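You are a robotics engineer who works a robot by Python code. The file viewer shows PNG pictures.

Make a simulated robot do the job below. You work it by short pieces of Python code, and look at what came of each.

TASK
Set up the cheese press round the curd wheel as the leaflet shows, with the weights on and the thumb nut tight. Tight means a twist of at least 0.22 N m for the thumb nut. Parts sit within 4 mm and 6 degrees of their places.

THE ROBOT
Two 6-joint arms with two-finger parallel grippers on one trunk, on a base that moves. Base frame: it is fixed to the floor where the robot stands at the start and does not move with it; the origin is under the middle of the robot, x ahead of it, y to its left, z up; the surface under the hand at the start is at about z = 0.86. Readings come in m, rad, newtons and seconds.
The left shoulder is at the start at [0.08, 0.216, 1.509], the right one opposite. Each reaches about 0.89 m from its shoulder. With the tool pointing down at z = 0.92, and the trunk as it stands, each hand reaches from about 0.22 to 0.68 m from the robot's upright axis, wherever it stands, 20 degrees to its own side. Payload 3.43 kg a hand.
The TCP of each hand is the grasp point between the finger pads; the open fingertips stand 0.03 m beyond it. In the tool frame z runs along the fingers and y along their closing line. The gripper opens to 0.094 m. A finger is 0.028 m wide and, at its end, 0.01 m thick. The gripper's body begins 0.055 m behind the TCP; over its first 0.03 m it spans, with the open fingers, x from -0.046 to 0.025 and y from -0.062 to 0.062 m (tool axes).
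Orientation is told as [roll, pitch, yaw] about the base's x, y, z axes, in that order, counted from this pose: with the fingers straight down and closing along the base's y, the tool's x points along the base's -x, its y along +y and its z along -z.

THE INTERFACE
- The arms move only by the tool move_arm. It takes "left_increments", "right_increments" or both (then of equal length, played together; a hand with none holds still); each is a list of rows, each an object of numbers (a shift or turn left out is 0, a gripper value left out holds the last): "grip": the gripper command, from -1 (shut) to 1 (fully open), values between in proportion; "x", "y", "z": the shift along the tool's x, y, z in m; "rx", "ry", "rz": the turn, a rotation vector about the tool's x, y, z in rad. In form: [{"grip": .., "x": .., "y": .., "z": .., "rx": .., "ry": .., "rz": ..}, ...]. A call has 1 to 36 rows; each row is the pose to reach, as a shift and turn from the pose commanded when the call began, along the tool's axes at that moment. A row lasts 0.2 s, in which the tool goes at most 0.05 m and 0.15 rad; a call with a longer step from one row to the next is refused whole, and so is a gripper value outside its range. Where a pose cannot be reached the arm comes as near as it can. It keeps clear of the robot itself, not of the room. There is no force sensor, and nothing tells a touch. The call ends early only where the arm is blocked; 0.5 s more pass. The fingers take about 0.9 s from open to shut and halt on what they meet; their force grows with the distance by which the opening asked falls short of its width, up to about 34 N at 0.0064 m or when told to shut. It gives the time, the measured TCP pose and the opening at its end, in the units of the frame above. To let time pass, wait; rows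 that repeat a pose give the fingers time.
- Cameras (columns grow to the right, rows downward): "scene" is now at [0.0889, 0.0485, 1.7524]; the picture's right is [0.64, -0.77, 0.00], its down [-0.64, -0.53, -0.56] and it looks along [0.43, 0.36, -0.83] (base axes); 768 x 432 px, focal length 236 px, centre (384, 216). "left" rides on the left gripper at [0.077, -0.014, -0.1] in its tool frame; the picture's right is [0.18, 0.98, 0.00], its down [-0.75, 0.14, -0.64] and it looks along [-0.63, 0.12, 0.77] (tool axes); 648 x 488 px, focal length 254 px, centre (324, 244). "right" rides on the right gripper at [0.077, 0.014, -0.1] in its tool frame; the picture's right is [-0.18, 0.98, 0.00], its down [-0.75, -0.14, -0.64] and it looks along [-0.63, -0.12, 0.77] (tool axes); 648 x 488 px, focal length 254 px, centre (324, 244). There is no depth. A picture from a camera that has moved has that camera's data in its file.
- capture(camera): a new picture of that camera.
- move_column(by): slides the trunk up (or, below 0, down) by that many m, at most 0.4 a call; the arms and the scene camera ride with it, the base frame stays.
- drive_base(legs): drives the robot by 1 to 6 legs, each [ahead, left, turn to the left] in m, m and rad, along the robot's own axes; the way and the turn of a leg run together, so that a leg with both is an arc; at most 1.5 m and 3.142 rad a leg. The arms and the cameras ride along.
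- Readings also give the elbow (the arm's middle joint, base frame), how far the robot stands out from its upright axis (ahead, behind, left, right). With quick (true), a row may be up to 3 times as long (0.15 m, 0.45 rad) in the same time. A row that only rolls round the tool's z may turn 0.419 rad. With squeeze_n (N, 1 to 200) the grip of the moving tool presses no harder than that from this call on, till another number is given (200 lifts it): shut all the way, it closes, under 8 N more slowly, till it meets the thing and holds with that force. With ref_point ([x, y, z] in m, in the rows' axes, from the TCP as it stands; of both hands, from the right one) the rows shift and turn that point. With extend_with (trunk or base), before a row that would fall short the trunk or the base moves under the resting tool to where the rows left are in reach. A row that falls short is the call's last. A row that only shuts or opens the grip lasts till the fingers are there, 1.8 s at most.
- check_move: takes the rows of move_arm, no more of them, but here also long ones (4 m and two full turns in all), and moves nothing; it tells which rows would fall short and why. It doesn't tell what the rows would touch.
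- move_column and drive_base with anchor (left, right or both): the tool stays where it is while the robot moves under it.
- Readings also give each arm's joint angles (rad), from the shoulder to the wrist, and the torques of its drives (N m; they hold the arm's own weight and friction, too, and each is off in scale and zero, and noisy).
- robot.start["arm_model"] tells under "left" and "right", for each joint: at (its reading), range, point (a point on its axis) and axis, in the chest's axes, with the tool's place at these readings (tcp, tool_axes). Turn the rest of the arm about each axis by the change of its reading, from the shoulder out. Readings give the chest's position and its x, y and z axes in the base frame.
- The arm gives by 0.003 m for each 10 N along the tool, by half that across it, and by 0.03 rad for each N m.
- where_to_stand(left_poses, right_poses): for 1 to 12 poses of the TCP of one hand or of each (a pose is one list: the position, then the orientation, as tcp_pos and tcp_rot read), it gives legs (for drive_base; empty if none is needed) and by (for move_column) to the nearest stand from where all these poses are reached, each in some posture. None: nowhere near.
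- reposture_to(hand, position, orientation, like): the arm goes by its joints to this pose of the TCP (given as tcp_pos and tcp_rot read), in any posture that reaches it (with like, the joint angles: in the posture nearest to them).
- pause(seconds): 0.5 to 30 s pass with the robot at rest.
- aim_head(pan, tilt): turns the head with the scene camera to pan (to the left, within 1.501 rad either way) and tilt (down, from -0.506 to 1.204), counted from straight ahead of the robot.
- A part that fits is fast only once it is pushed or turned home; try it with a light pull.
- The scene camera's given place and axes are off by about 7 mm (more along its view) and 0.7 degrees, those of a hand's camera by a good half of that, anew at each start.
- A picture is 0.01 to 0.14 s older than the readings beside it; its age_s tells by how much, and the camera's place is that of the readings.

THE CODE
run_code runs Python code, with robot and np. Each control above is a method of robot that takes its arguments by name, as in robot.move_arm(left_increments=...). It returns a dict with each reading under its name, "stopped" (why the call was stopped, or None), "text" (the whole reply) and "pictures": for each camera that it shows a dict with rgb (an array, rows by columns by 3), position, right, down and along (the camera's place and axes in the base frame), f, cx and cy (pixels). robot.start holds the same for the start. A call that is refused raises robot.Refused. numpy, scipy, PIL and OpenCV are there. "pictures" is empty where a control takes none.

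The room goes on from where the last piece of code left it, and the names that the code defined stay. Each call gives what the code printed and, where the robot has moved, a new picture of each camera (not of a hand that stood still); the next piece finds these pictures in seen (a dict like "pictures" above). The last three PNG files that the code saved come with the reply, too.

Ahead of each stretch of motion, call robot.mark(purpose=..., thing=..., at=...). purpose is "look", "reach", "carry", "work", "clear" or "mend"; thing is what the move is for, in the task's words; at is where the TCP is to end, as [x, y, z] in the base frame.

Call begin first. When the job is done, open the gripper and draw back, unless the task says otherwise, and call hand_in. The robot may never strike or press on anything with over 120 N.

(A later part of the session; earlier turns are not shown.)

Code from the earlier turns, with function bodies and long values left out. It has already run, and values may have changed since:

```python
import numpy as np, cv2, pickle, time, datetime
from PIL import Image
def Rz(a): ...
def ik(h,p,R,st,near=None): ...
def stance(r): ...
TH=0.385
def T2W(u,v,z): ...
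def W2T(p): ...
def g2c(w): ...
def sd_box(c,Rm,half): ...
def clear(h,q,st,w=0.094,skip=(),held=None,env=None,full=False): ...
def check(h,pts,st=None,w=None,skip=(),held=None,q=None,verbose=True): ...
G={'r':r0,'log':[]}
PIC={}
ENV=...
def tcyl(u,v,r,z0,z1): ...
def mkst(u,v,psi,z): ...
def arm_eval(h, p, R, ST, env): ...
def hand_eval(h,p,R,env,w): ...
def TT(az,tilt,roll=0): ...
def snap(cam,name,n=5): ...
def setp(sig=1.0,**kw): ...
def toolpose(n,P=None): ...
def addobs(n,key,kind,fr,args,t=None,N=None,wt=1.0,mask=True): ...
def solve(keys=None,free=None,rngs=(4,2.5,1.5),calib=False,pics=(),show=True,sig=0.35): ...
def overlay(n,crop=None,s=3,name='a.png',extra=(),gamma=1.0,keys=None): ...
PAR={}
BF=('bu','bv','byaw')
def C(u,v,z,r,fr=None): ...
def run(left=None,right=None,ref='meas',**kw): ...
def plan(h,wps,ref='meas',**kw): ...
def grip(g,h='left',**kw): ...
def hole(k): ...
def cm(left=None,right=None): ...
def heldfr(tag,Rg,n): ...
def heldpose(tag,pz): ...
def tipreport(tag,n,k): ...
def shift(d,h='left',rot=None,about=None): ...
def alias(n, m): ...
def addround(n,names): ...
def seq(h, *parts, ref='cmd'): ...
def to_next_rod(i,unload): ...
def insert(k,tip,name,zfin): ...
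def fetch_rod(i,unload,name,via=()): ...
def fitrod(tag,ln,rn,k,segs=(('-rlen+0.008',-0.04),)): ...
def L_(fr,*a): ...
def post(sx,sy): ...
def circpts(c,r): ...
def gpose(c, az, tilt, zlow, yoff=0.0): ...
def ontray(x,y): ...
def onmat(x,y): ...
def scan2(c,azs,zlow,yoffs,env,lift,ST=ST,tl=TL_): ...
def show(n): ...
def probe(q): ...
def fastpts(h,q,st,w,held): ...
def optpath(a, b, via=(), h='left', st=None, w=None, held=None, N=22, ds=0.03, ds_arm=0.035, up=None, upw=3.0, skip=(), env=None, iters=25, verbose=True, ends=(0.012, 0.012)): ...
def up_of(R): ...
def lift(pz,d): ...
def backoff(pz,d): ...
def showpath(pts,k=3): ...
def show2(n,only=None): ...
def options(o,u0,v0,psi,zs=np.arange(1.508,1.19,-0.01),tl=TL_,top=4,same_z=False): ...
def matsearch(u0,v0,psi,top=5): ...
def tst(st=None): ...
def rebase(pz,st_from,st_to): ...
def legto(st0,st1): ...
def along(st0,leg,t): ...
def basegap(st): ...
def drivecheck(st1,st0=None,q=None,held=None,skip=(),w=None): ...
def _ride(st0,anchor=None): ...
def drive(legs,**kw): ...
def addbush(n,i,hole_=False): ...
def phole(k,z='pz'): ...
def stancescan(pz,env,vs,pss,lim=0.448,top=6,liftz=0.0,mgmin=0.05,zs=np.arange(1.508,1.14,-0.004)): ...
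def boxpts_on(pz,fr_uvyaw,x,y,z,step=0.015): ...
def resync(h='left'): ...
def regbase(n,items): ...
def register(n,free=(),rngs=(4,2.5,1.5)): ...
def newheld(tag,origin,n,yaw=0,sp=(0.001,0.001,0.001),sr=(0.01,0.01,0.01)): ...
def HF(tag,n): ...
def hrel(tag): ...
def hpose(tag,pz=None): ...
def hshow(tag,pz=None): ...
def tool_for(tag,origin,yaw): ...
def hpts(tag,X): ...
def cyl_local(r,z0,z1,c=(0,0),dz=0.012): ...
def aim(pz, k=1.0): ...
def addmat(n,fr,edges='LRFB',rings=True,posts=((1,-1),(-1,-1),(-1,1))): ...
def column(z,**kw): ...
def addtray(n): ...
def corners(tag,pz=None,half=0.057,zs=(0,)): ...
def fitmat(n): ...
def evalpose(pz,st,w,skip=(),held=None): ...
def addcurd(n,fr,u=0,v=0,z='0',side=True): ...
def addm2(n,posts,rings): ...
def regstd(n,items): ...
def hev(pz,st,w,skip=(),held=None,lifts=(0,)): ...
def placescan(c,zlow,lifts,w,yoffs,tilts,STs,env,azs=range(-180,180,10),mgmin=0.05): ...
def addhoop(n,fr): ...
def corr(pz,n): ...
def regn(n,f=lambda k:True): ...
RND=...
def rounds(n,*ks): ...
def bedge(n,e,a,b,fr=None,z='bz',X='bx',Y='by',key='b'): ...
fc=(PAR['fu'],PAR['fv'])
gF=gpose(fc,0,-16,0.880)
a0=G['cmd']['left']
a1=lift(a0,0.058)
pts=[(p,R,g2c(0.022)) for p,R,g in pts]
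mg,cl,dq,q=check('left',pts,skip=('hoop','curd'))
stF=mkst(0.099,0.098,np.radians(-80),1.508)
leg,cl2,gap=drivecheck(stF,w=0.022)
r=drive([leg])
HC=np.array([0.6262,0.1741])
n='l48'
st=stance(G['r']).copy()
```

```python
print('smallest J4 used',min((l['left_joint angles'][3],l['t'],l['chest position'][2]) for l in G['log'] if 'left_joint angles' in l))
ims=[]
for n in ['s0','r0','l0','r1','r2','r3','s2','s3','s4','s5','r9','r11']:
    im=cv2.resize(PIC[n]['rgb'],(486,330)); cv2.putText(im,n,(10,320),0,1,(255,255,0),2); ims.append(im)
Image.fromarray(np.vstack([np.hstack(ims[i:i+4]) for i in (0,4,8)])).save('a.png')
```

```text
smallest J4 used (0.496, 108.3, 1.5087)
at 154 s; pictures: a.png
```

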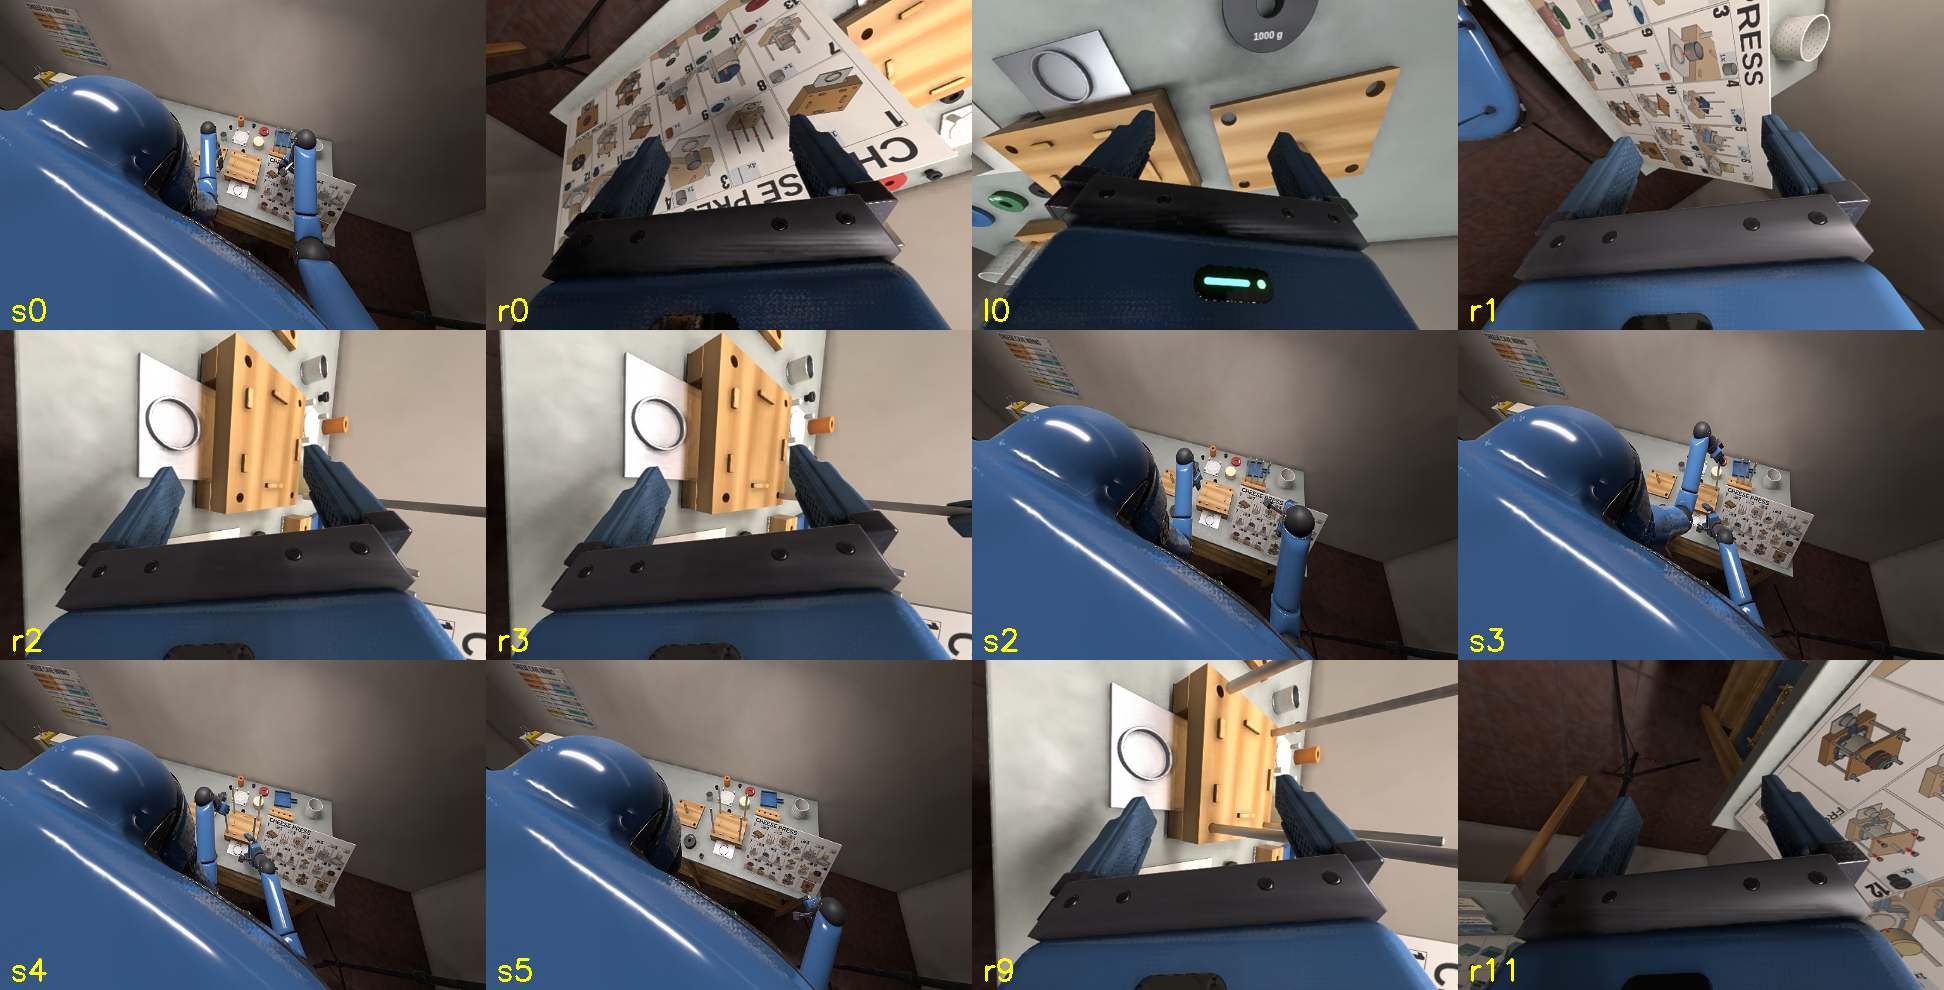

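```python
gF=gpose(fc,0,-14.3,0.883)
for d in (0,0.01,0.02,0.04,0.07,0.1): print(d,hev(lift(gF,d),st,0.04,('follower','knob',('fing','table'))), hev((gF[0]+T2W(0.5*d,-0.2*d,d),gF[1]),st,0.04,('follower','knob',('fing','table'))))
pre=(gF[0]+T2W(0.008,-0.003,0.022),gF[1])
via=[(T2W(0.84,0.0,1.08),TT(-35,-5)),(T2W(0.79,-0.2,1.02),TT(-5,-10))]
wp=optpath(G['cmd']['left'],pre,via=via,w=0.04,ds=0.03,ds_arm=0.045,iters=40)
pts=plan('left',wp+[gF+(None,0.01)],blend=0.012)
pts=[(p,R,g2c(0.042)) for p,R,g in pts]
check('left',pts,skip=('knob','follower',('fing','table'))); showpath(pts,2); cm(pts)
print([(round(ik('left',p,R,st)[0][2],2),clear('left',ik('left',p,R,st)[0],st,0.04,env={'l':ENV['leaflet']})[0]) for p,R,g in pts])
```

```text
0 (0.077, (0.0248, 'elbow', 'leaflet')) (0.077, (0.0248, 'elbow', 'leaflet'))
0.01 (0.135, (0.0203, 'elbow', 'leaflet')) (0.091, (0.0294, 'elbow', 'leaflet'))
0.02 (0.191, (0.0182, 'elbow', 'leaflet')) (0.104, (0.0347, 'elbow', 'leaflet'))
0.04 (0.302, (0.0177, 'elbow', 'leaflet')) (0.123, (0.0466, 'elbow', 'leaflet'))
0.07 (0.25, (0.022, 'elbow', 'leaflet')) (0.138, (0.0673, 'elbow', 'leaflet'))
0.1 (0.149, (0.0299, 'elbow', 'leaflet')) (0.135, (0.09, 'elbow', 'leaflet'))
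optpath it 4 cost 3.47 len 0.52
left rows 17 joint margin (0.07, 16, array([ 0.8217,  0.7111,  0.5058,  0.1368, -1.4285,  0.5442])) max dq (0.2, 3) 
  clear [(0.0265, 'elbow', 'leaflet', 16), (0.0285, 'fore', 'leaflet', 16), (0.0461, 'elbow', 'rodFR', 2), (0.0464, 'upper', 'rodFR', 2), (0.0501, 'fing', 'rack', 11)]
    [0.836 0.203 1.083] lean   3 toward  113, cam side  113
    [0.838 0.134 1.08 ] lean   4 toward  126, cam side  124
    [0.843 0.054 1.073] lean   5 toward  138, cam side  138
    [ 0.833 -0.026  1.059] lean   8 toward  155, cam side  152
    [ 0.81  -0.1    1.036] lean  11 toward  163, cam side  164
    [ 0.783 -0.169  1.003] lean  14 toward  166, cam side  174
    [ 0.753 -0.228  0.96 ] lean  15 toward  171, cam side  179
    [ 0.734 -0.249  0.933] lean  14 toward  180, cam side  180
    [ 0.728 -0.247  0.916] lean  14 toward  180, cam side  180
    [ 0.728 -0.247  0.916] lean  14 toward  180, cam side  180
every row is in reach
[(np.float64(1.32), 0.0837), (np.float64(1.34), 0.0728), (np.float64(1.35), 0.0597), (np.float64(1.34), 0.0493), (np.float64(1.31), 0.0443), (np.float64(1.26), 0.0438), (np.float64(1.23), 0.0442), (np.float64(1.18), 0.0442), (np.float64(1.12), 0.0437), (np.float64(1.03), 0.0442), (np.float64(0.93), 0.0441), (np.float64(0.8), 0.0453), (np.float64(0.67), 0.043), (np.float64(0.63), 0.0343), (np.float64(0.6), 0.0289), (np.float64(0.56), 0.0264), (np.float64(0.52), 0.0248)]
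at 154 s; pictures: scene
```

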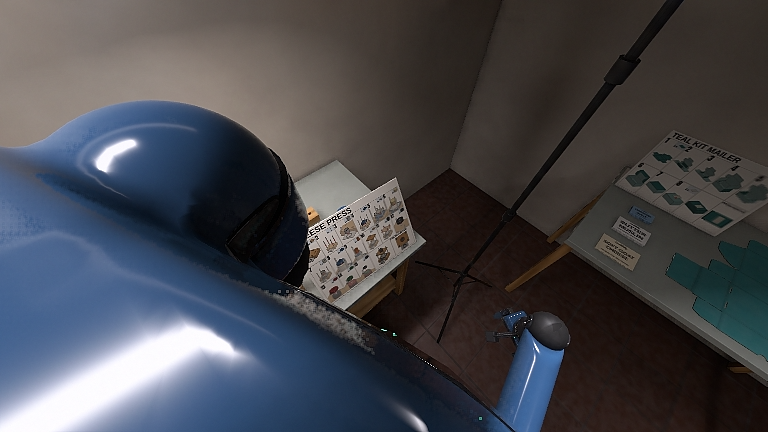

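```python
r=run(left=pts)
snap('left','l49'); n='l49'
addobs(n,'fo','arc',None,RND['fo'],(-100,100)); addobs(n,'fkb','arc',None,('fu','fv','fz','fkr'),(-60,60))
for s in (1,-1): addobs(n,'fks%d'%s,'sil',None,('fu','fv','fkr','fz','fkz',s),(0.15,0.6))
rounds(n,'gr'); addobs(n,'k1','line',('ku','kv','kyaw'),('-kx','-ky','kz','-kx','ky','kz')); addobs(n,'k2','line',('ku','kv','kyaw'),('-kx','-ky','kz','kx','-ky','kz'))
regn(n); p,R=toolpose(n); print('offset in tool axes',R.T@(gF[0]-p)*1000)
overlay(n,(0,0,648,300),2,'a.png')
```

```text
left T [ 0.7325 -0.2457  0.914 ] vs aim mm [ 4.8  1.5 -1.5] vs cmd [ 4.8  1.5 -1.5] rot mrad [ 1.  -0.6 -0.2] w 0.0418 chest z 1.5084 t 158.0
registered l49 124 edges, med 0.24 [0.6, -1.4, -1.0, 0.3, 0.1, -0.1] bad ['fkb']
offset in tool axes [ 5.2871  0.081  -1.2784]
at 158 s; pictures: scene, left, a.png
```

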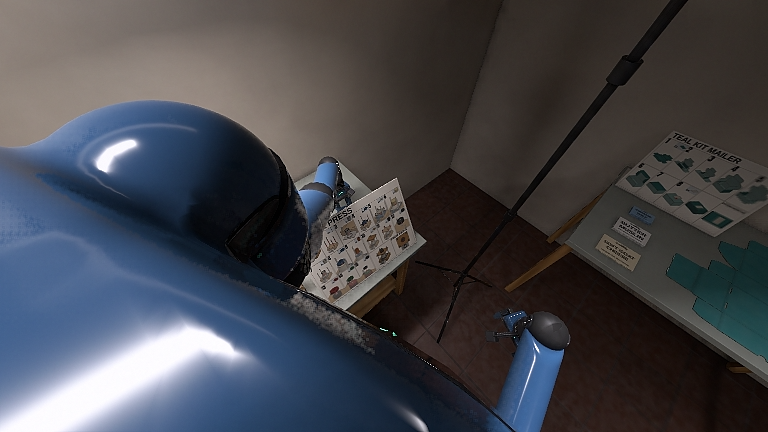

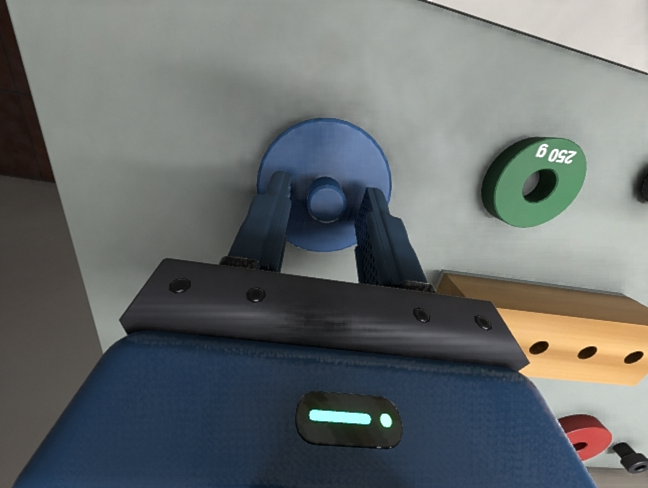

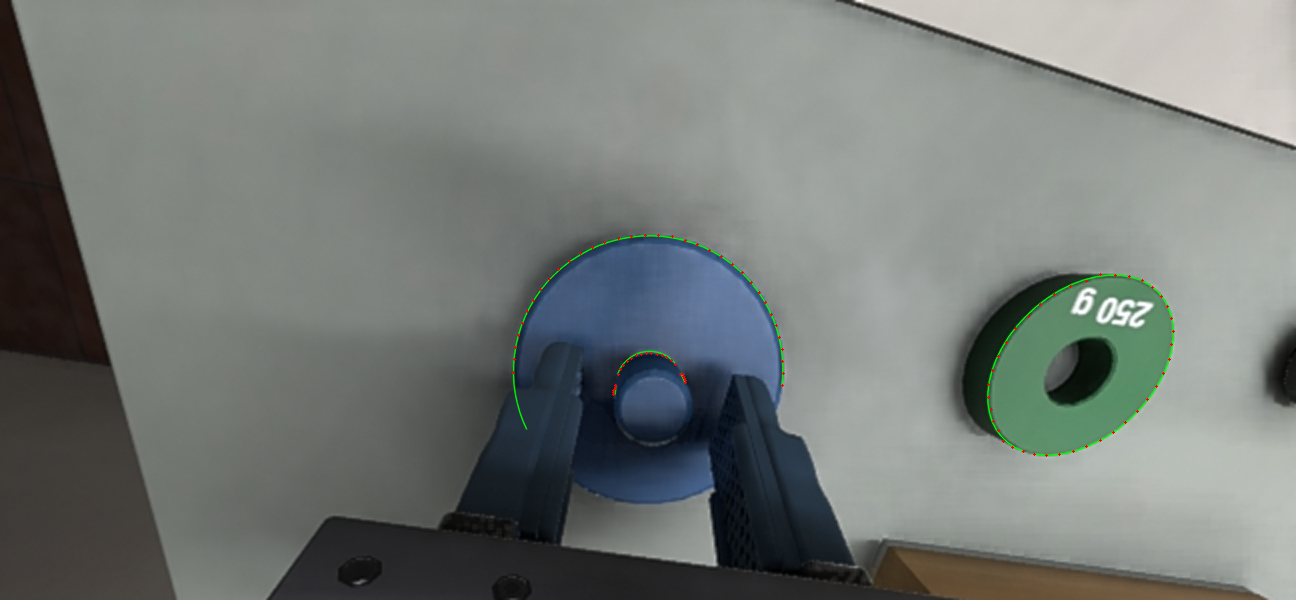

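```python
r=grip(-1.0); resync(); resync()
snap('left','l50'); n='l50'
rounds(n,'gr'); addobs(n,'k1','line',('ku','kv','kyaw'),('-kx','-ky','kz','-kx','ky','kz')); addobs(n,'k2','line',('ku','kv','kyaw'),('-kx','-ky','kz','kx','-ky','kz'))
for i in range(6): setp(**{'l50_%d'%i:(PAR['l49_%d'%i],0.0005 if i<3 else 0.001)})
regn(n)
newheld('FO',(fc[0],fc[1],PAR['tz']),n,0.0,sp=(0.001,0.001,0.0004),sr=(0.004,0.004,0)); setp(ft=(0.010,0.0003),fkh=(0.036,0.0003))
def addfol(n,fr):
    addobs(n,'f_o','arc',fr,(0,0,'ft-0.0005','fr_'),(-100,100),N=50); addobs(n,'f_f','arc',fr,(0,0,'ft-0.0005','fr_'),(160,200),mask=False); addobs(n,'f_k','arc',fr,(0,0,'fkh-0.0005','fkr'),(130,230),mask=False)
addfol(n,HF('FO',n)); solve(lambda k:k[0]==n and k[1][:2]=='f_',free=['FO'+k for k in 'xyzab'],rngs=(3,1.5,1.0)); hshow('FO',n)
overlay(n,(240,100,420,270),6,'a.png',gamma=0.7)
ENV.pop('follower',None); ENV.pop('knob',None)
held=hpts('FO',cyl_local(0.0435,0,0.01))
for az in (-110,-115,-120,-125,-130):
    b=tool_for('FO',(HC[0],HC[1]-0.0005,0.9852),np.radians(az)); print(az,W2T(b[0]),hev(b,st,0.032,('hoop','curd'),lifts=(0,0.02,0.042)))
```

```text
width 0.0203 T [ 0.7324 -0.246   0.9134]
registered l50 63 edges, med 0.18 [0.6, -1.7, -0.2, 0.9, 0.4, -0.2] bad []
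edges 66 median |res| px 0.16 bad: []
FOa=-0.0016(3.5)  FOb=-0.0085(2.5)  FOx=-0.0038(0.1)  FOy=0.0001(0.1)  FOz=0.0538(0.2)
FO origin [ 0.7228 -0.2477  0.8602] axis lean (u,v) mrad [-8.5  1.6] yaw 0.0000
-110 [0.6226 0.1643 1.0382] (0.037, (0.0237, 'body', 'rodFR'))
-115 [0.6218 0.1646 1.0382] (0.056, (0.0261, 'body', 'rodFR'))
-120 [0.621  0.165  1.0382] (0.059, (0.0276, 'body', 'rodFR'))
-125 [0.6203 0.1655 1.0382] (0.048, (0.0279, 'wrist', 'rodFR'))
-130 [0.6196 0.1661 1.0382] (0.039, (0.028, 'wrist', 'rodFR'))
at 160 s; pictures: scene, left, a.png
```

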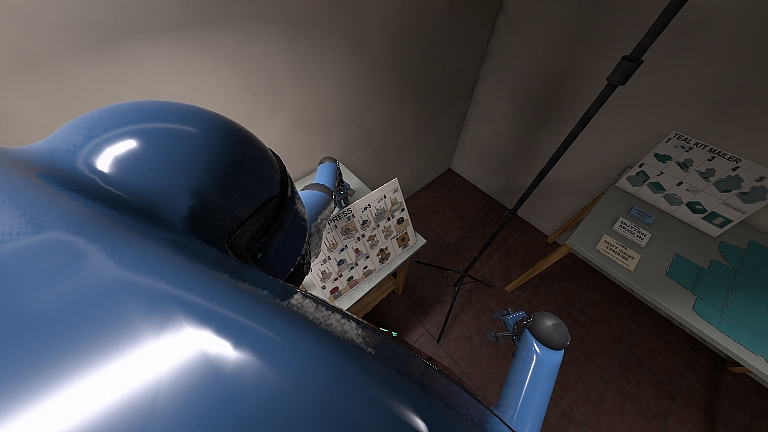

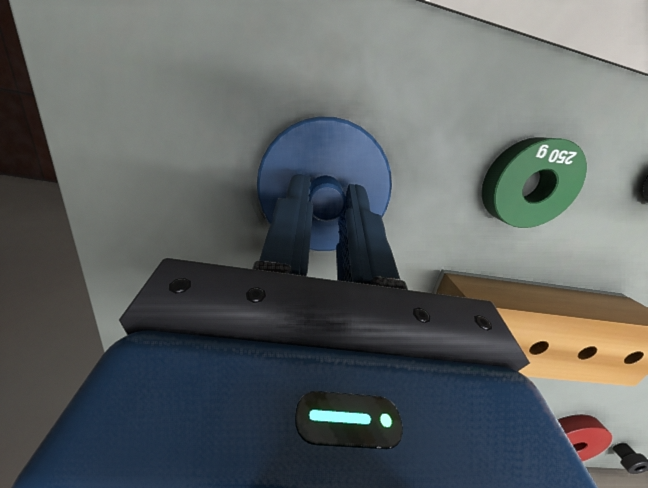

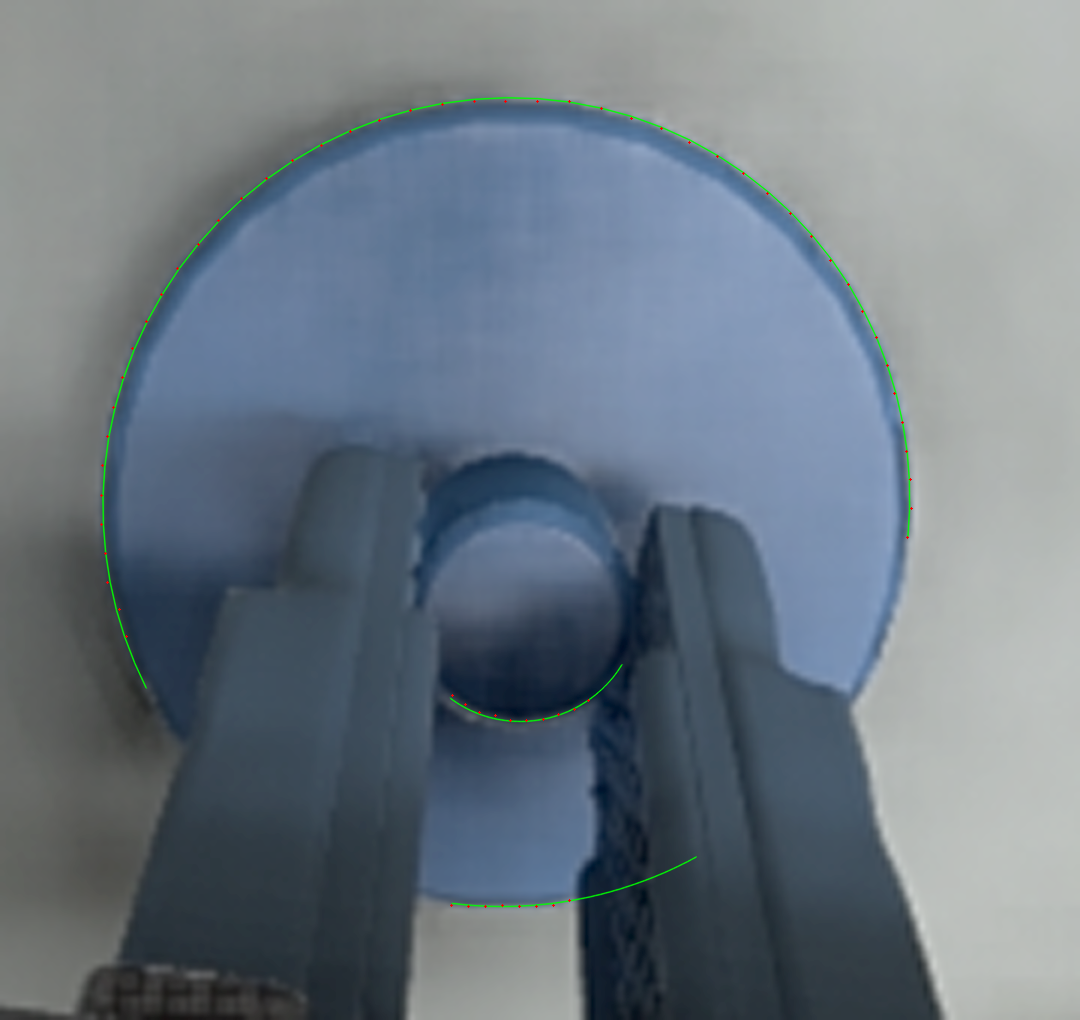

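```python
setp(FOa=(0.,0.002),FOb=(0.,0.002),fcc=(0.001,0.0005))
def addfol(n,fr):
    addobs(n,'f_o','arc',fr,(0,0,'fcc','fr_'),(-60,60),N=40); addobs(n,'f_f','arc',fr,(0,0,'ft-fcc','fr_'),(168,192),mask=False,N=12); addobs(n,'f_k','arc',fr,(0,0,'fkh-fcc','fkr'),(140,220),mask=False,wt=0.3)
    addobs(n,'f_l','arc',fr,(0,0,'ft-fcc','fr_'),(90,105),N=8); addobs(n,'f_r','arc',fr,(0,0,'ft-fcc','fr_'),(-110,-90),N=8)
addfol(n,HF('FO',n)); solve(lambda k:k[0]==n and k[1][:2]=='f_',free=['FO'+k for k in 'xyzab']+['fr_'],rngs=(2,1.5,1.0)); hshow('FO',n)
held=hpts('FO',cyl_local(0.0435,0,0.01))
yF=np.radians(-118); b=tool_for('FO',(HC[0],HC[1]-0.0005,0.9852),yF)
a0=G['cmd']['left']; a1=(a0[0]+T2W(0.008,-0.003,0.022),a0[1]); b1=lift(b,0.042)
for name,via in (('side',[(T2W(0.76,-0.15,1.04),TT(-30,-12)),(T2W(0.66,0.04,1.08),TT(-100,-14))]),('back',[(T2W(0.79,-0.12,1.04),TT(-25,-12)),(T2W(0.78,0.12,1.08),TT(-85,-14)),(T2W(0.70,0.17,1.08),TT(-105,-14))])):
    wp=optpath(a1,b1,via=via,held=held,w=0.02,up=up_of(b[1]),upw=1.5,ds=0.028,ds_arm=0.04,iters=50,N=26)
    pts=plan('left',[a1+(None,0.012)]+wp+[lift(b,0.035)+(None,0.01)],blend=0.012)
    print(name); check('left',pts[1:-1],held=held,w=0.02,skip=(('held','table'),)); showpath(pts,3); cm(pts); globals()['pts_'+name]=pts
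```

```text
edges 63 median |res| px 0.27 bad: []
FOa=-0.0000(2.0)  FOb=-0.0009(1.9)  FOx=-0.0038(0.2)  FOy=0.0002(0.1)  FOz=0.0537(0.4)  fr_=0.0438(0.1)
FO origin [ 0.7228 -0.2476  0.8602] axis lean (u,v) mrad [-0.9  0. ] yaw 0.0000
optpath it 15 cost 16.48 len 0.60
side
left rows 26 joint margin (0.037, 22, array([ 1.4182, -0.1835,  2.4119, -0.0932, -1.9678, -2.1503])) max dq (0.17, 15) 
  clear [(0.0145, 'held', 'rodBR', 22), (0.0163, 'held', 'hoop', 25), (0.0165, 'fing', 'leaflet', 21), (0.0225, 'fing', 'rodFR', 22), (0.0228, 'held', 'rodFR', 22)]
    [ 0.736 -0.248  0.924] lean  14 toward  180, cam side  180
    [ 0.741 -0.247  0.955] lean  15 toward  169, cam side  170
    [ 0.744 -0.242  0.996] lean  14 toward  148, cam side  148
    [ 0.748 -0.237  1.034] lean  12 toward  122, cam side  127
    [ 0.753 -0.232  1.069] lean  11 toward   76, cam side  107
    [ 0.749 -0.205  1.098] lean  16 toward   37, cam side   87
    [ 0.71  -0.102  1.114] lean  19 toward   13, cam side   73
    [0.653 0.005 1.124] lean  19 toward   -2, cam side   66
    [0.618 0.119 1.11 ] lean  17 toward   37, cam side   61
    [0.621 0.165 1.073] lean  14 toward   62, cam side   62
    [0.621 0.165 1.073] lean  14 toward   62, cam side   62
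every row is in reach
optpath it 12 cost 7.79 len 0.65
back
left rows 26 joint margin (0.065, 25, array([ 1.6301, -0.1161,  2.2437, -0.1996, -1.9419, -2.392 ])) max dq (0.17, 16) 
  clear [(0.0155, 'held', 'hoop', 25), (0.0267, 'held', 'rodBR', 22), (0.027, 'body', 'rodBR', 24), (0.0319, 'held', 'rack', 4), (0.0326, 'elbow', 'leaflet', 0)]
    [ 0.736 -0.248  0.924] lean  14 toward  180, cam side  180
    [ 0.748 -0.235  0.953] lean  15 toward  170, cam side  170
    [ 0.766 -0.204  0.99 ] lean  14 toward  148, cam side  148
    [ 0.785 -0.173  1.027] lean  14 toward  124, cam side  127
    [ 0.805 -0.142  1.065] lean  14 toward   93, cam side  106
    [ 0.822 -0.105  1.108] lean  16 toward   56, cam side   86
    [ 0.807 -0.023  1.154] lean  22 toward   30, cam side   69
    [0.763 0.09  1.14 ] lean  23 toward   40, cam side   59
    [0.674 0.159 1.111] lean  19 toward   47, cam side   55
    [0.621 0.165 1.073] lean  14 toward   62, cam side   62
    [0.621 0.165 1.073] lean  14 toward   62, cam side   62
every row is in reach
at 160 s; pictures: scene
```

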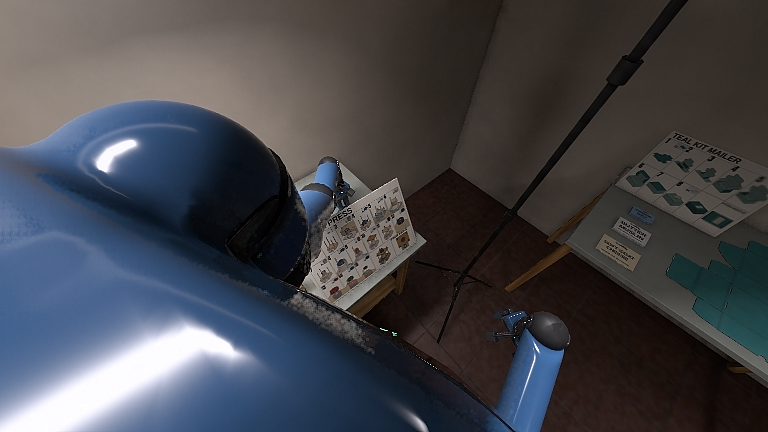

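```python
robot.mark(purpose='carry',thing='follower',at=[float(x) for x in b[0]])
r=run(left=pts_back); hshow('FO')
snap('left','l51'); n='l51'
overlay(n,(130,0,530,290),3.2,'a.png',extra=[C('h2u','h2v','h2z','hR'),C('h2u','h2v','h2z','hri'),C(0,0,'fcc','fr_',HF('FO',n))]+[('line',BF,x) for x in (('-bx','-by','bz','-bx','by','bz'),('bx','-by','bz','bx','by','bz'),('-bx','by','bz','bx','by','bz'),('-bx','-by','bz','bx','-by','bz'))])
```

```text
left T [0.621  0.1649 1.073 ] vs aim mm [-0.5 -0.3 -0.2] vs cmd [-0.5 -0.3 -0.2] rot mrad [ 0.6  3.8 -0. ] w 0.0203 chest z 1.5084 t 165.6
FO origin [0.6255 0.1733 1.02  ] axis lean (u,v) mrad [ 3.8 -0.6] yaw -2.0595
at 166 s; pictures: scene, left, a.png
```

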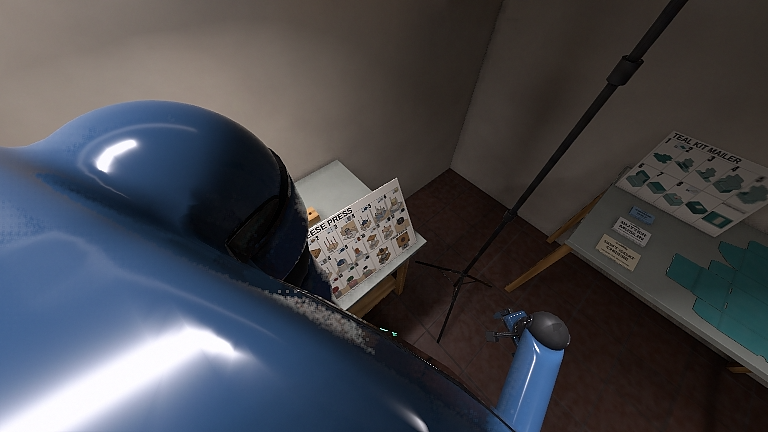

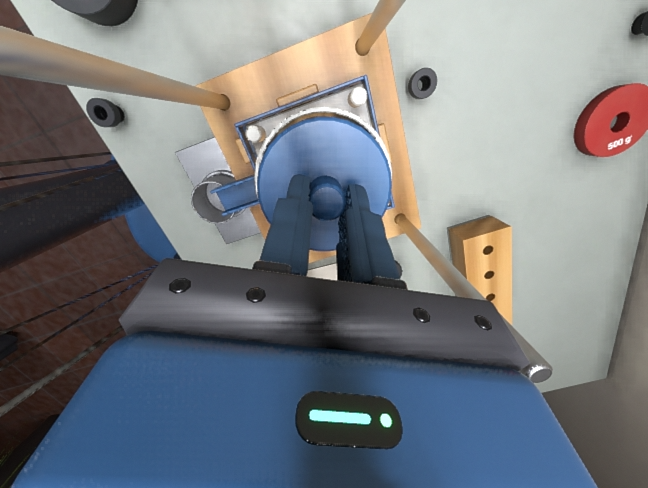

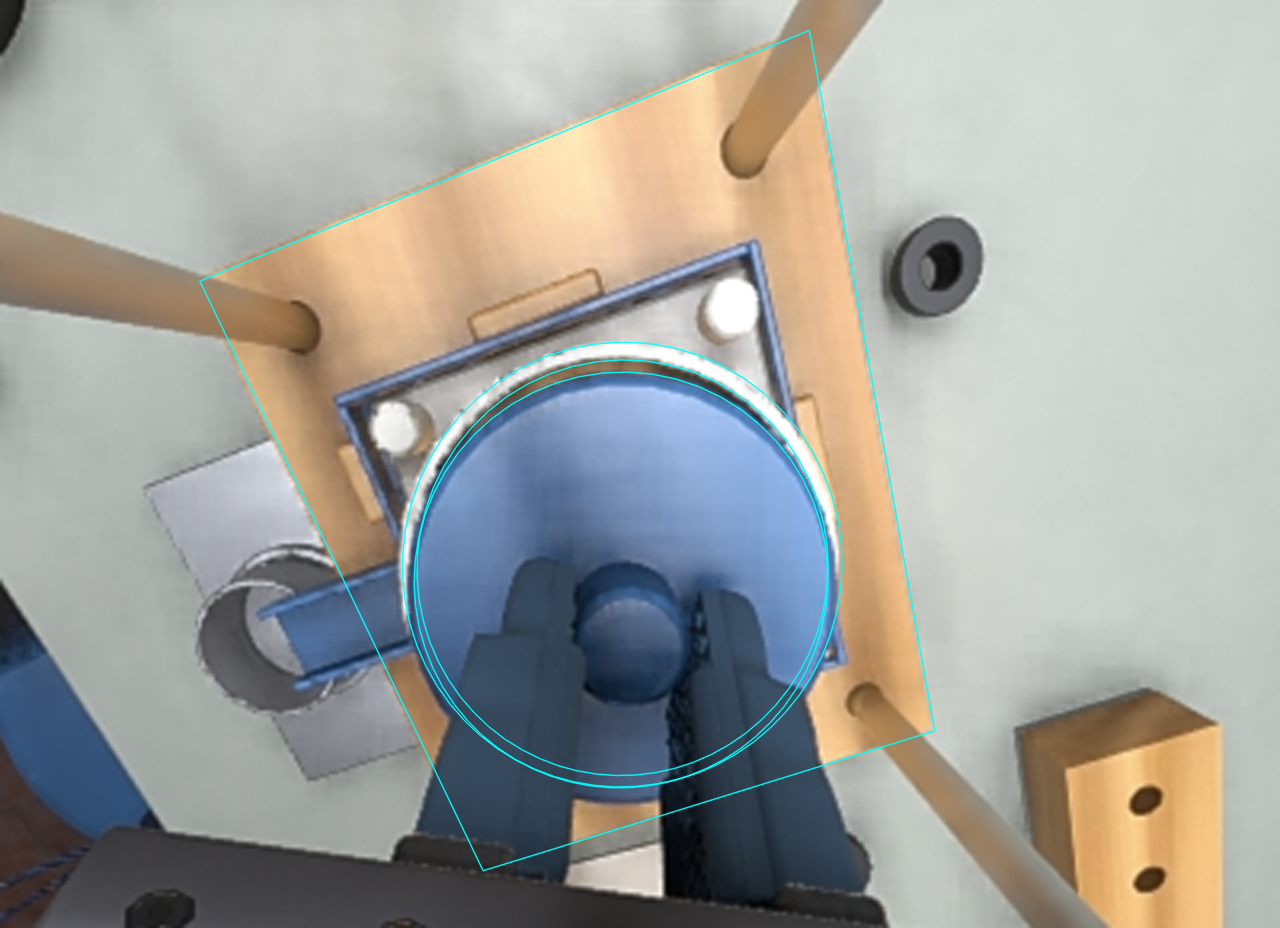

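```python
rounds(n,'b3','b4','red'); bedge(n,'B',-0.09,0.07); bedge(n,'L',-0.06,0.06); bedge(n,'F',0.03,0.08); bedge(n,'R',0.055,0.07)
addobs(n,'H_to','arc',None,('h2u','h2v','h2z','hR'),(-85,85),N=50,wt=2); addobs(n,'H_ti','arc',None,('h2u','h2v','h2z','hri'),(-35,35),N=20)
regn(n)
addfol(n,HF('FO',n)); solve(lambda k:k[0] in('l50',n) and k[1][:2]=='f_',free=['FO'+k for k in 'xyzab'],rngs=(1.5,1.0)); hshow('FO',n); print('hoop',PAR['h2u'],PAR['h2v'])
overlay(n,(240,95,420,265),6,'a.png')
```

```text
registered l51 273 edges, med 0.24 [0.7, -0.0, -0.3, -0.2, -0.7, -0.5] bad []
edges 122 median |res| px 0.24 bad: []
FOa=0.0001(1.9)  FOb=-0.0008(1.7)  FOx=-0.0038(0.1)  FOy=0.0002(0.1)  FOz=0.0536(0.1)
FO origin [0.6259 0.173  1.0198] axis lean (u,v) mrad [5.  0.3] yaw -2.0587
hoop 0.626172602852565 0.1741242242628871
at 166 s; pictures: a.png
```

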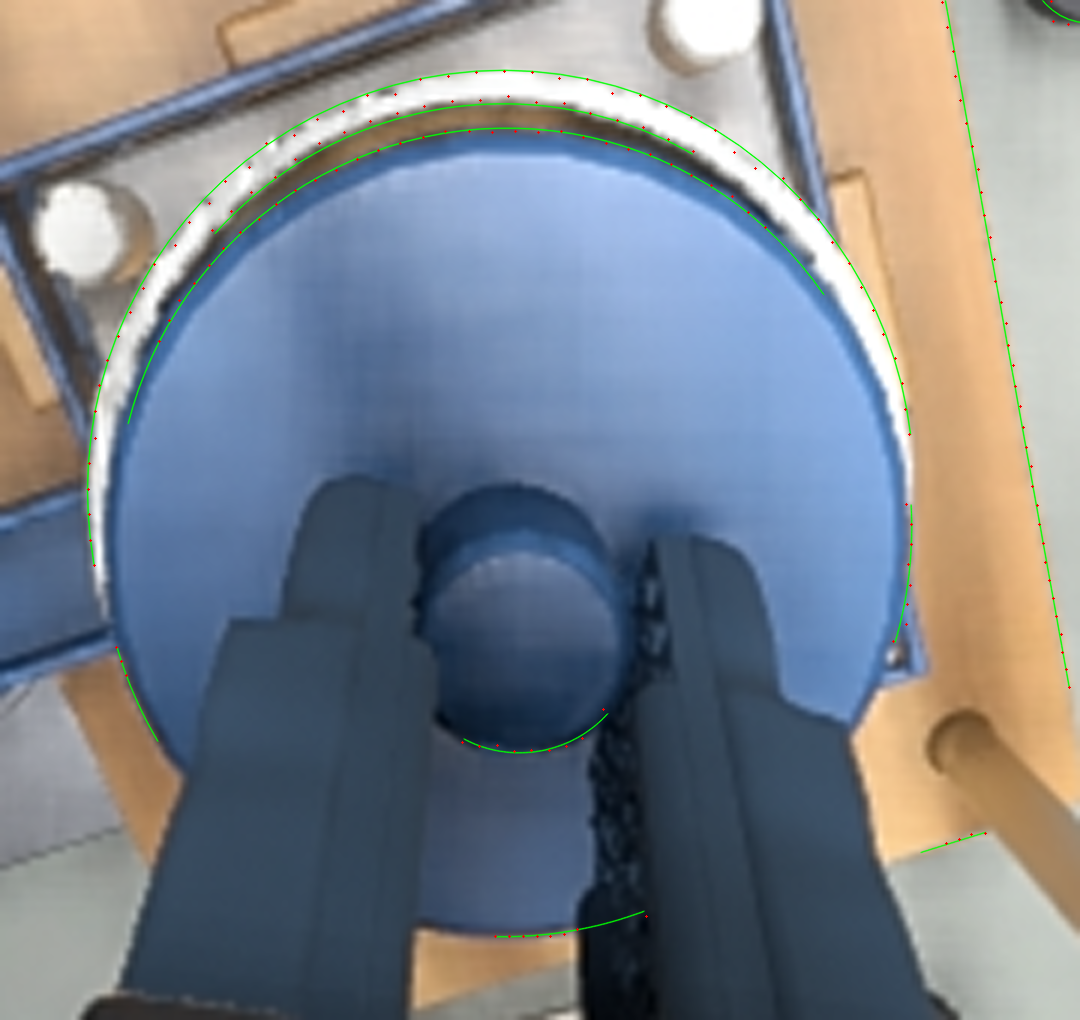

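```python
b=tool_for('FO',(0.6260,0.1738,0.9852),yF)
t0=corr(lift(b,0.031),'l51'); t1=corr(lift(b,0.023),'l51')
r=run(left=plan('left',[t0+(None,0.003),t1+(None,0.004)],blend=0.002)); hshow('FO'); print(G['r']['left_joint torques'],G['log'][-2]['left_joint torques'])
snap('left','l52'); n='l52'
rounds(n,'b3','b4','red'); bedge(n,'B',-0.09,0.07); bedge(n,'L',-0.06,0.06); bedge(n,'F',0.03,0.08); regn(n)
addfol(n,HF('FO',n)); solve(lambda k:k[0]==n and k[1][:2]=='f_',free=['FO'+k for k in 'xyzab'],rngs=(1.5,1.0)); hshow('FO',n)
addobs(n,'H_to','arc',None,('h2u','h2v','h2z','hR'),(-100,100),N=50,wt=2); solve(lambda k:k==(n,'H_to'),free=['h2u','h2v'])
overlay(n,(240,95,420,265),6,'a.png')
```

```text
left T [0.6211 0.1658 1.0613] vs aim mm [-0.2 -0.2 -0.3] vs cmd [-0.2 -0.2 -0.3] rot mrad [1.2 6.1 2.2] w 0.0203 chest z 1.5084 t 166.8
FO origin [0.6257 0.1743 1.0084] axis lean (u,v) mrad [ 1.  -1.4] yaw -2.0580
[-0.1, 5.09, 0.54, 6.34, -0.19, 0.14, 0.01] [-0.12, 5.33, 0.25, 6.52, -0.12, 0.09, 0.0]
registered l52 200 edges, med 0.22 [-0.1, 0.0, -0.2, 0.1, -1.6, -0.3] bad []
edges 66 median |res| px 0.37 bad: [(('l52', 'f_l'), 3, 0.9)]
FOa=0.0003(2.0)  FOb=-0.0004(1.9)  FOx=-0.0035(0.1)  FOy=0.0006(0.1)  FOz=0.0527(0.2)
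FO origin [0.6261 0.1741 1.0092] axis lean (u,v) mrad [-1.1 -0.2] yaw -2.0595
edges 49 median |res| px 0.19 bad: []
h2u=0.6262(0.1)  h2v=0.1739(0.1)
at 167 s; pictures: scene, left, a.png
```

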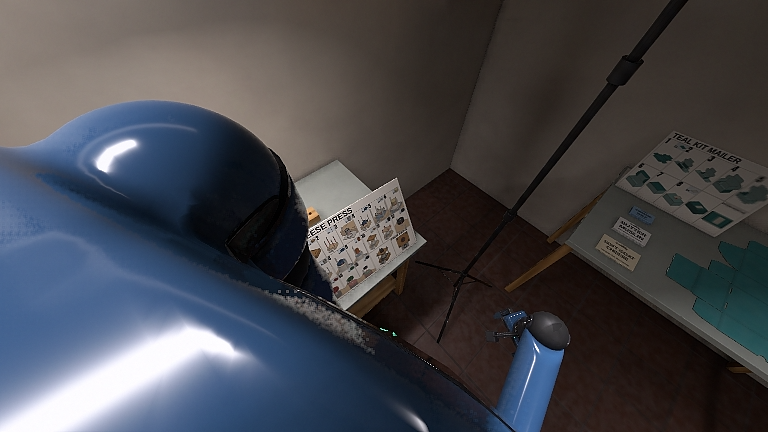

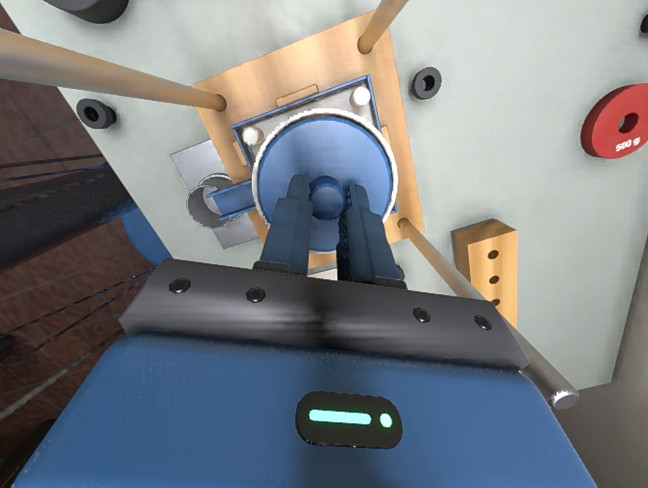

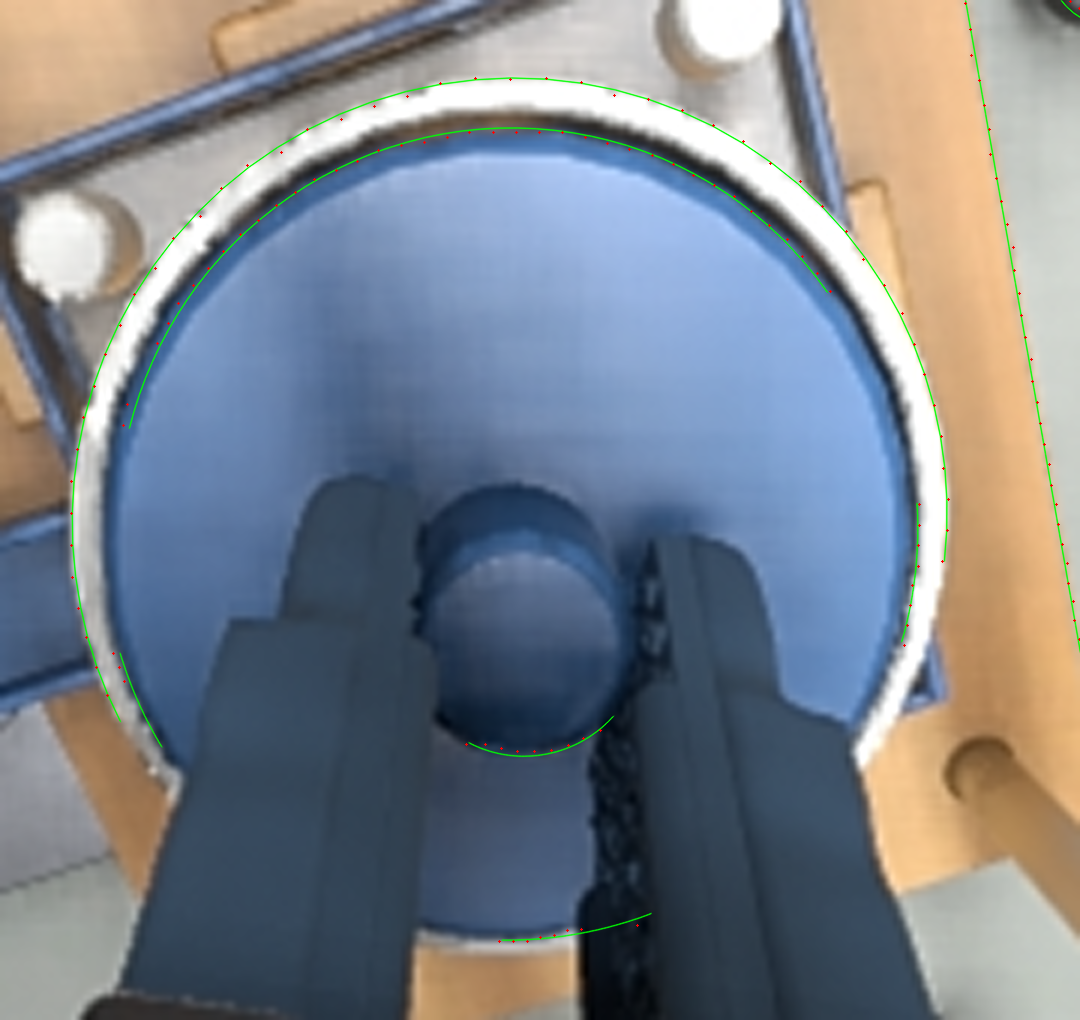

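```python
PAR.update(FOx=-0.0038,FOy=0.0002,FOz=0.0536); o=hpose('FO','l52')[0]; print(o)
t1=shift([0.0,-0.0006,0.9840-o[2]])
r=run(left=plan('left',[t1+(None,0.007)])); hshow('FO'); print(G['r']['left_joint torques'],G['log'][-2]['left_joint torques'])
snap('left','l53'); n='l53'
rounds(n,'b3','b4','red'); bedge(n,'B',-0.09,0.07); bedge(n,'L',-0.06,0.06); bedge(n,'F',0.03,0.08); regn(n); hshow('FO',n)
addobs(n,'H_to','arc',None,('h2u','h2v','h2z','hR'),(-100,100),N=50,wt=2); solve(lambda k:k==(n,'H_to'),free=['h2u','h2v'])
overlay(n,(230,85,430,275),5,'a.png',extra=[C(0,0,'fkh-fcc','fkr',HF('FO',n)),C(0,0,'ft','fr_-fcc',HF('FO',n))])
```

```text
[0.6258 0.1742 1.0082]
left T [0.6203 0.1647 1.0374] vs aim mm [-1.  -0.7  0. ] vs cmd [-1.  -0.7  0. ] rot mrad [2.  1.3 3.2] w 0.0203 chest z 1.5099 t 168.0
FO origin [0.6251 0.1732 0.9846] axis lean (u,v) mrad [-4.2 -2.5] yaw -2.0570
[-0.57, 3.04, 0.15, 5.0, 0.06, -0.11, -0.03] [-0.1, 5.09, 0.54, 6.34, -0.19, 0.14, 0.01]
registered l53 201 edges, med 0.23 [1.0, 0.4, 1.2, 0.5, -0.7, -1.6] bad []
FO origin [0.6262 0.1732 0.9858] axis lean (u,v) mrad [-4.7 -2.1] yaw -2.0583
edges 50 median |res| px 0.24 bad: []
h2u=0.6259(0.1)  h2v=0.1740(0.1)
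at 168 s; pictures: scene, left, a.png
```

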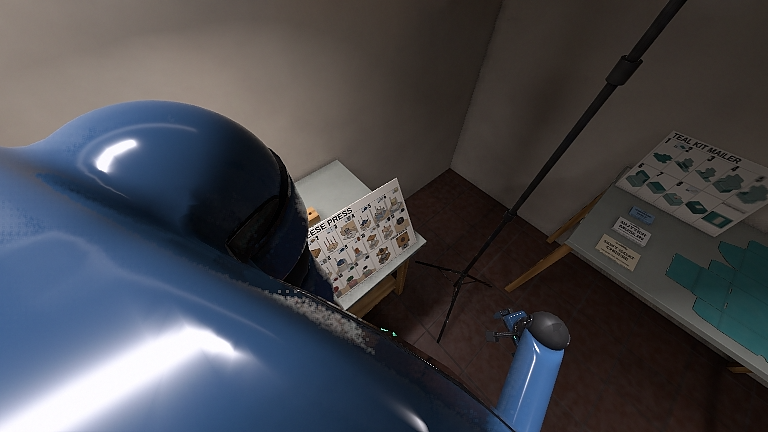

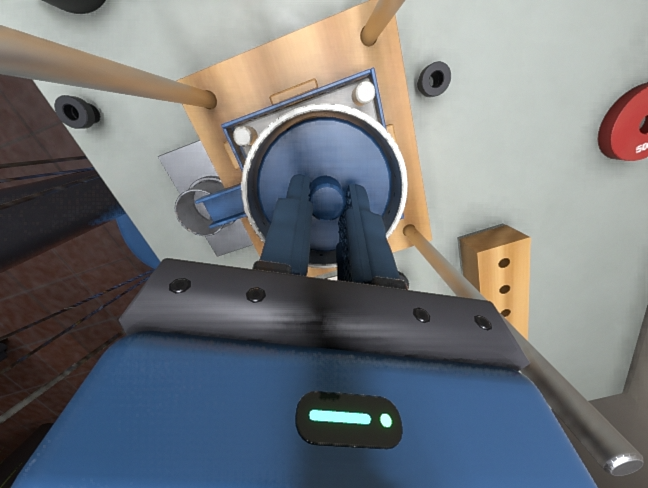

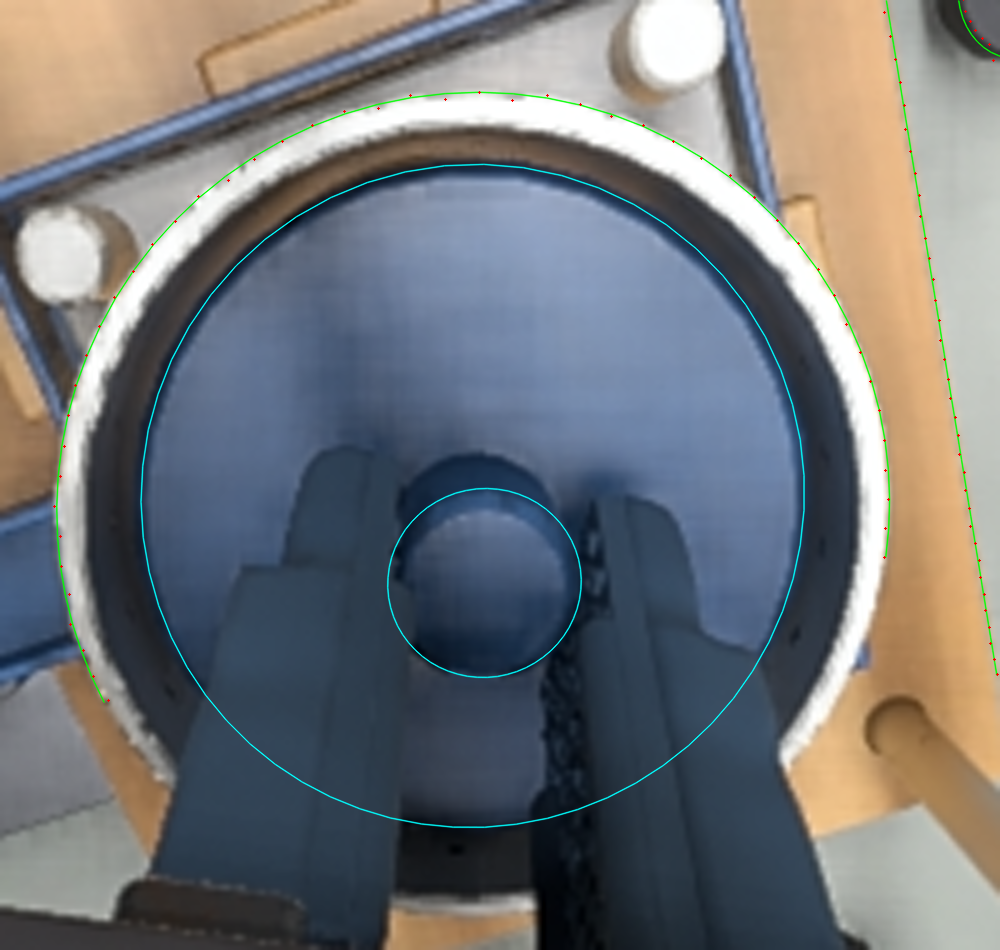

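```python
import time
FC=np.array([0.6260,0.1732]); ENV['knob']=tcyl(FC[0],FC[1],0.0107,0.99,1.022)
# stance grid
SG_=[]
for ps in (-85,-75,-60):
    for v in np.arange(0.1,0.86,0.05):
        um=0.30
        while basegap(mkst(um,v,np.radians(ps),1.5))<0.024: um-=0.004
        for du in (0,0.04,0.08,0.13,0.18,0.24): SG_.append((um-du,v,ps))
SG_=np.array(SG_); ZS=np.array([1.508,1.48,1.45,1.42,1.39,1.36,1.33,1.30,1.26,1.22,1.18])
STg=np.array([mkst(u,v,np.radians(ps),z) for u,v,ps in SG_ for z in ZS]); print(STg.shape)
TL=(-45,-35,-25,-12,0,12,20,28,36,45); AZ=np.arange(-180,180,15)
def table_for(c,zlow,lifts,w,env,azs=AZ,tl=TL,mgmin=0.06,hmin=0.008):
    out=np.full((len(tl),len(azs),len(STg)),-1.0,np.float32)
    for i,t in enumerate(tl):
        for j,az in enumerate(azs):
            pz=gpose(c,az,t,zlow); h=min(hand_eval('left',*lift(pz,d),env,w) for d in lifts)
            if h<hmin: continue
            cl=np.full(len(STg),h); idx=np.arange(len(STg))
            for d in lifts:
                a,m=arm_eval('left',*lift(pz,d),STg[idx],env); a[m<mgmin]=-1; cl[idx]=np.minimum(cl[idx],a); idx=idx[cl[idx]>0]
                if not len(idx): break
            out[i,j]=cl
    return out.reshape(len(tl),len(azs),len(SG_),len(ZS))
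BC=np.array([PAR['bu'],PAR['bv']])
rods=[ENV[k] for k in ('rodFR','rodFL','rodBR','rodBL')]; fixed=[ENV[k] for k in ('table','leaflet','wall','base')]
plateP=sd_box(T2W(BC[0],BC[1],1.062),Rz(TH+PAR['byaw']),[0.088,0.105,0.007]); pinP=tcyl(BC[0],BC[1],0.01,1.06,1.15); wtsP=tcyl(BC[0],BC[1],0.039,1.06,1.128)
t0=time.time(); TB={}
TB['spK']=table_for((PAR['spu'],PAR['spv']),0.893,(0,0.02),0.07,fixed+rods+[ENV['hoop'],ENV['pin']])
TB['spP']=table_for(FC,1.029,(0,0.035),0.06,fixed+rods); print(time.time()-t0)
TB['plK']=table_for((PAR['pu'],PAR['pv']),0.89,(0,0.03),0.04,fixed+rods+[ENV['plate'],ENV['black']])
TB['plP']=table_for(BC,1.085,(0,0.04,0.075),0.04,fixed+rods+[plateP]); print(time.time()-t0)
```

```text
(3168, 4)
5.742200136184692
26.574198961257935
at 168 s; pictures: none, as the robot has not moved
```

```python
t0=time.time()
press=rods+[ENV['hoop'],plateP,pinP]
for i in (1,2,3,4):
    TB['b%dK'%i]=table_for((PAR['b%du'%i],PAR['b%dv'%i]),0.8755,(0,0.02),0.044,fixed+press+[ENV['black'],ENV['red'],ENV['tray'],ENV['cup']],hmin=0.006)
print(time.time()-t0)
```

```text
26.468429803848267
at 168 s; pictures: none, as the robot has not moved
```

```python
t0=time.time()
for k in ('FR','FL','BR','BL'):
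    e=[ENV['leaflet']]+[ENV['rod'+j] for j in ('FR','FL','BR','BL') if j!=k]+[pinP]
    TB['r'+k]=table_for(hole(k),1.071,(0,0.07),0.04,e,hmin=0.008)
print(time.time()-t0)
```

```text
12.462313413619995
at 168 s; pictures: none, as the robot has not moved
```

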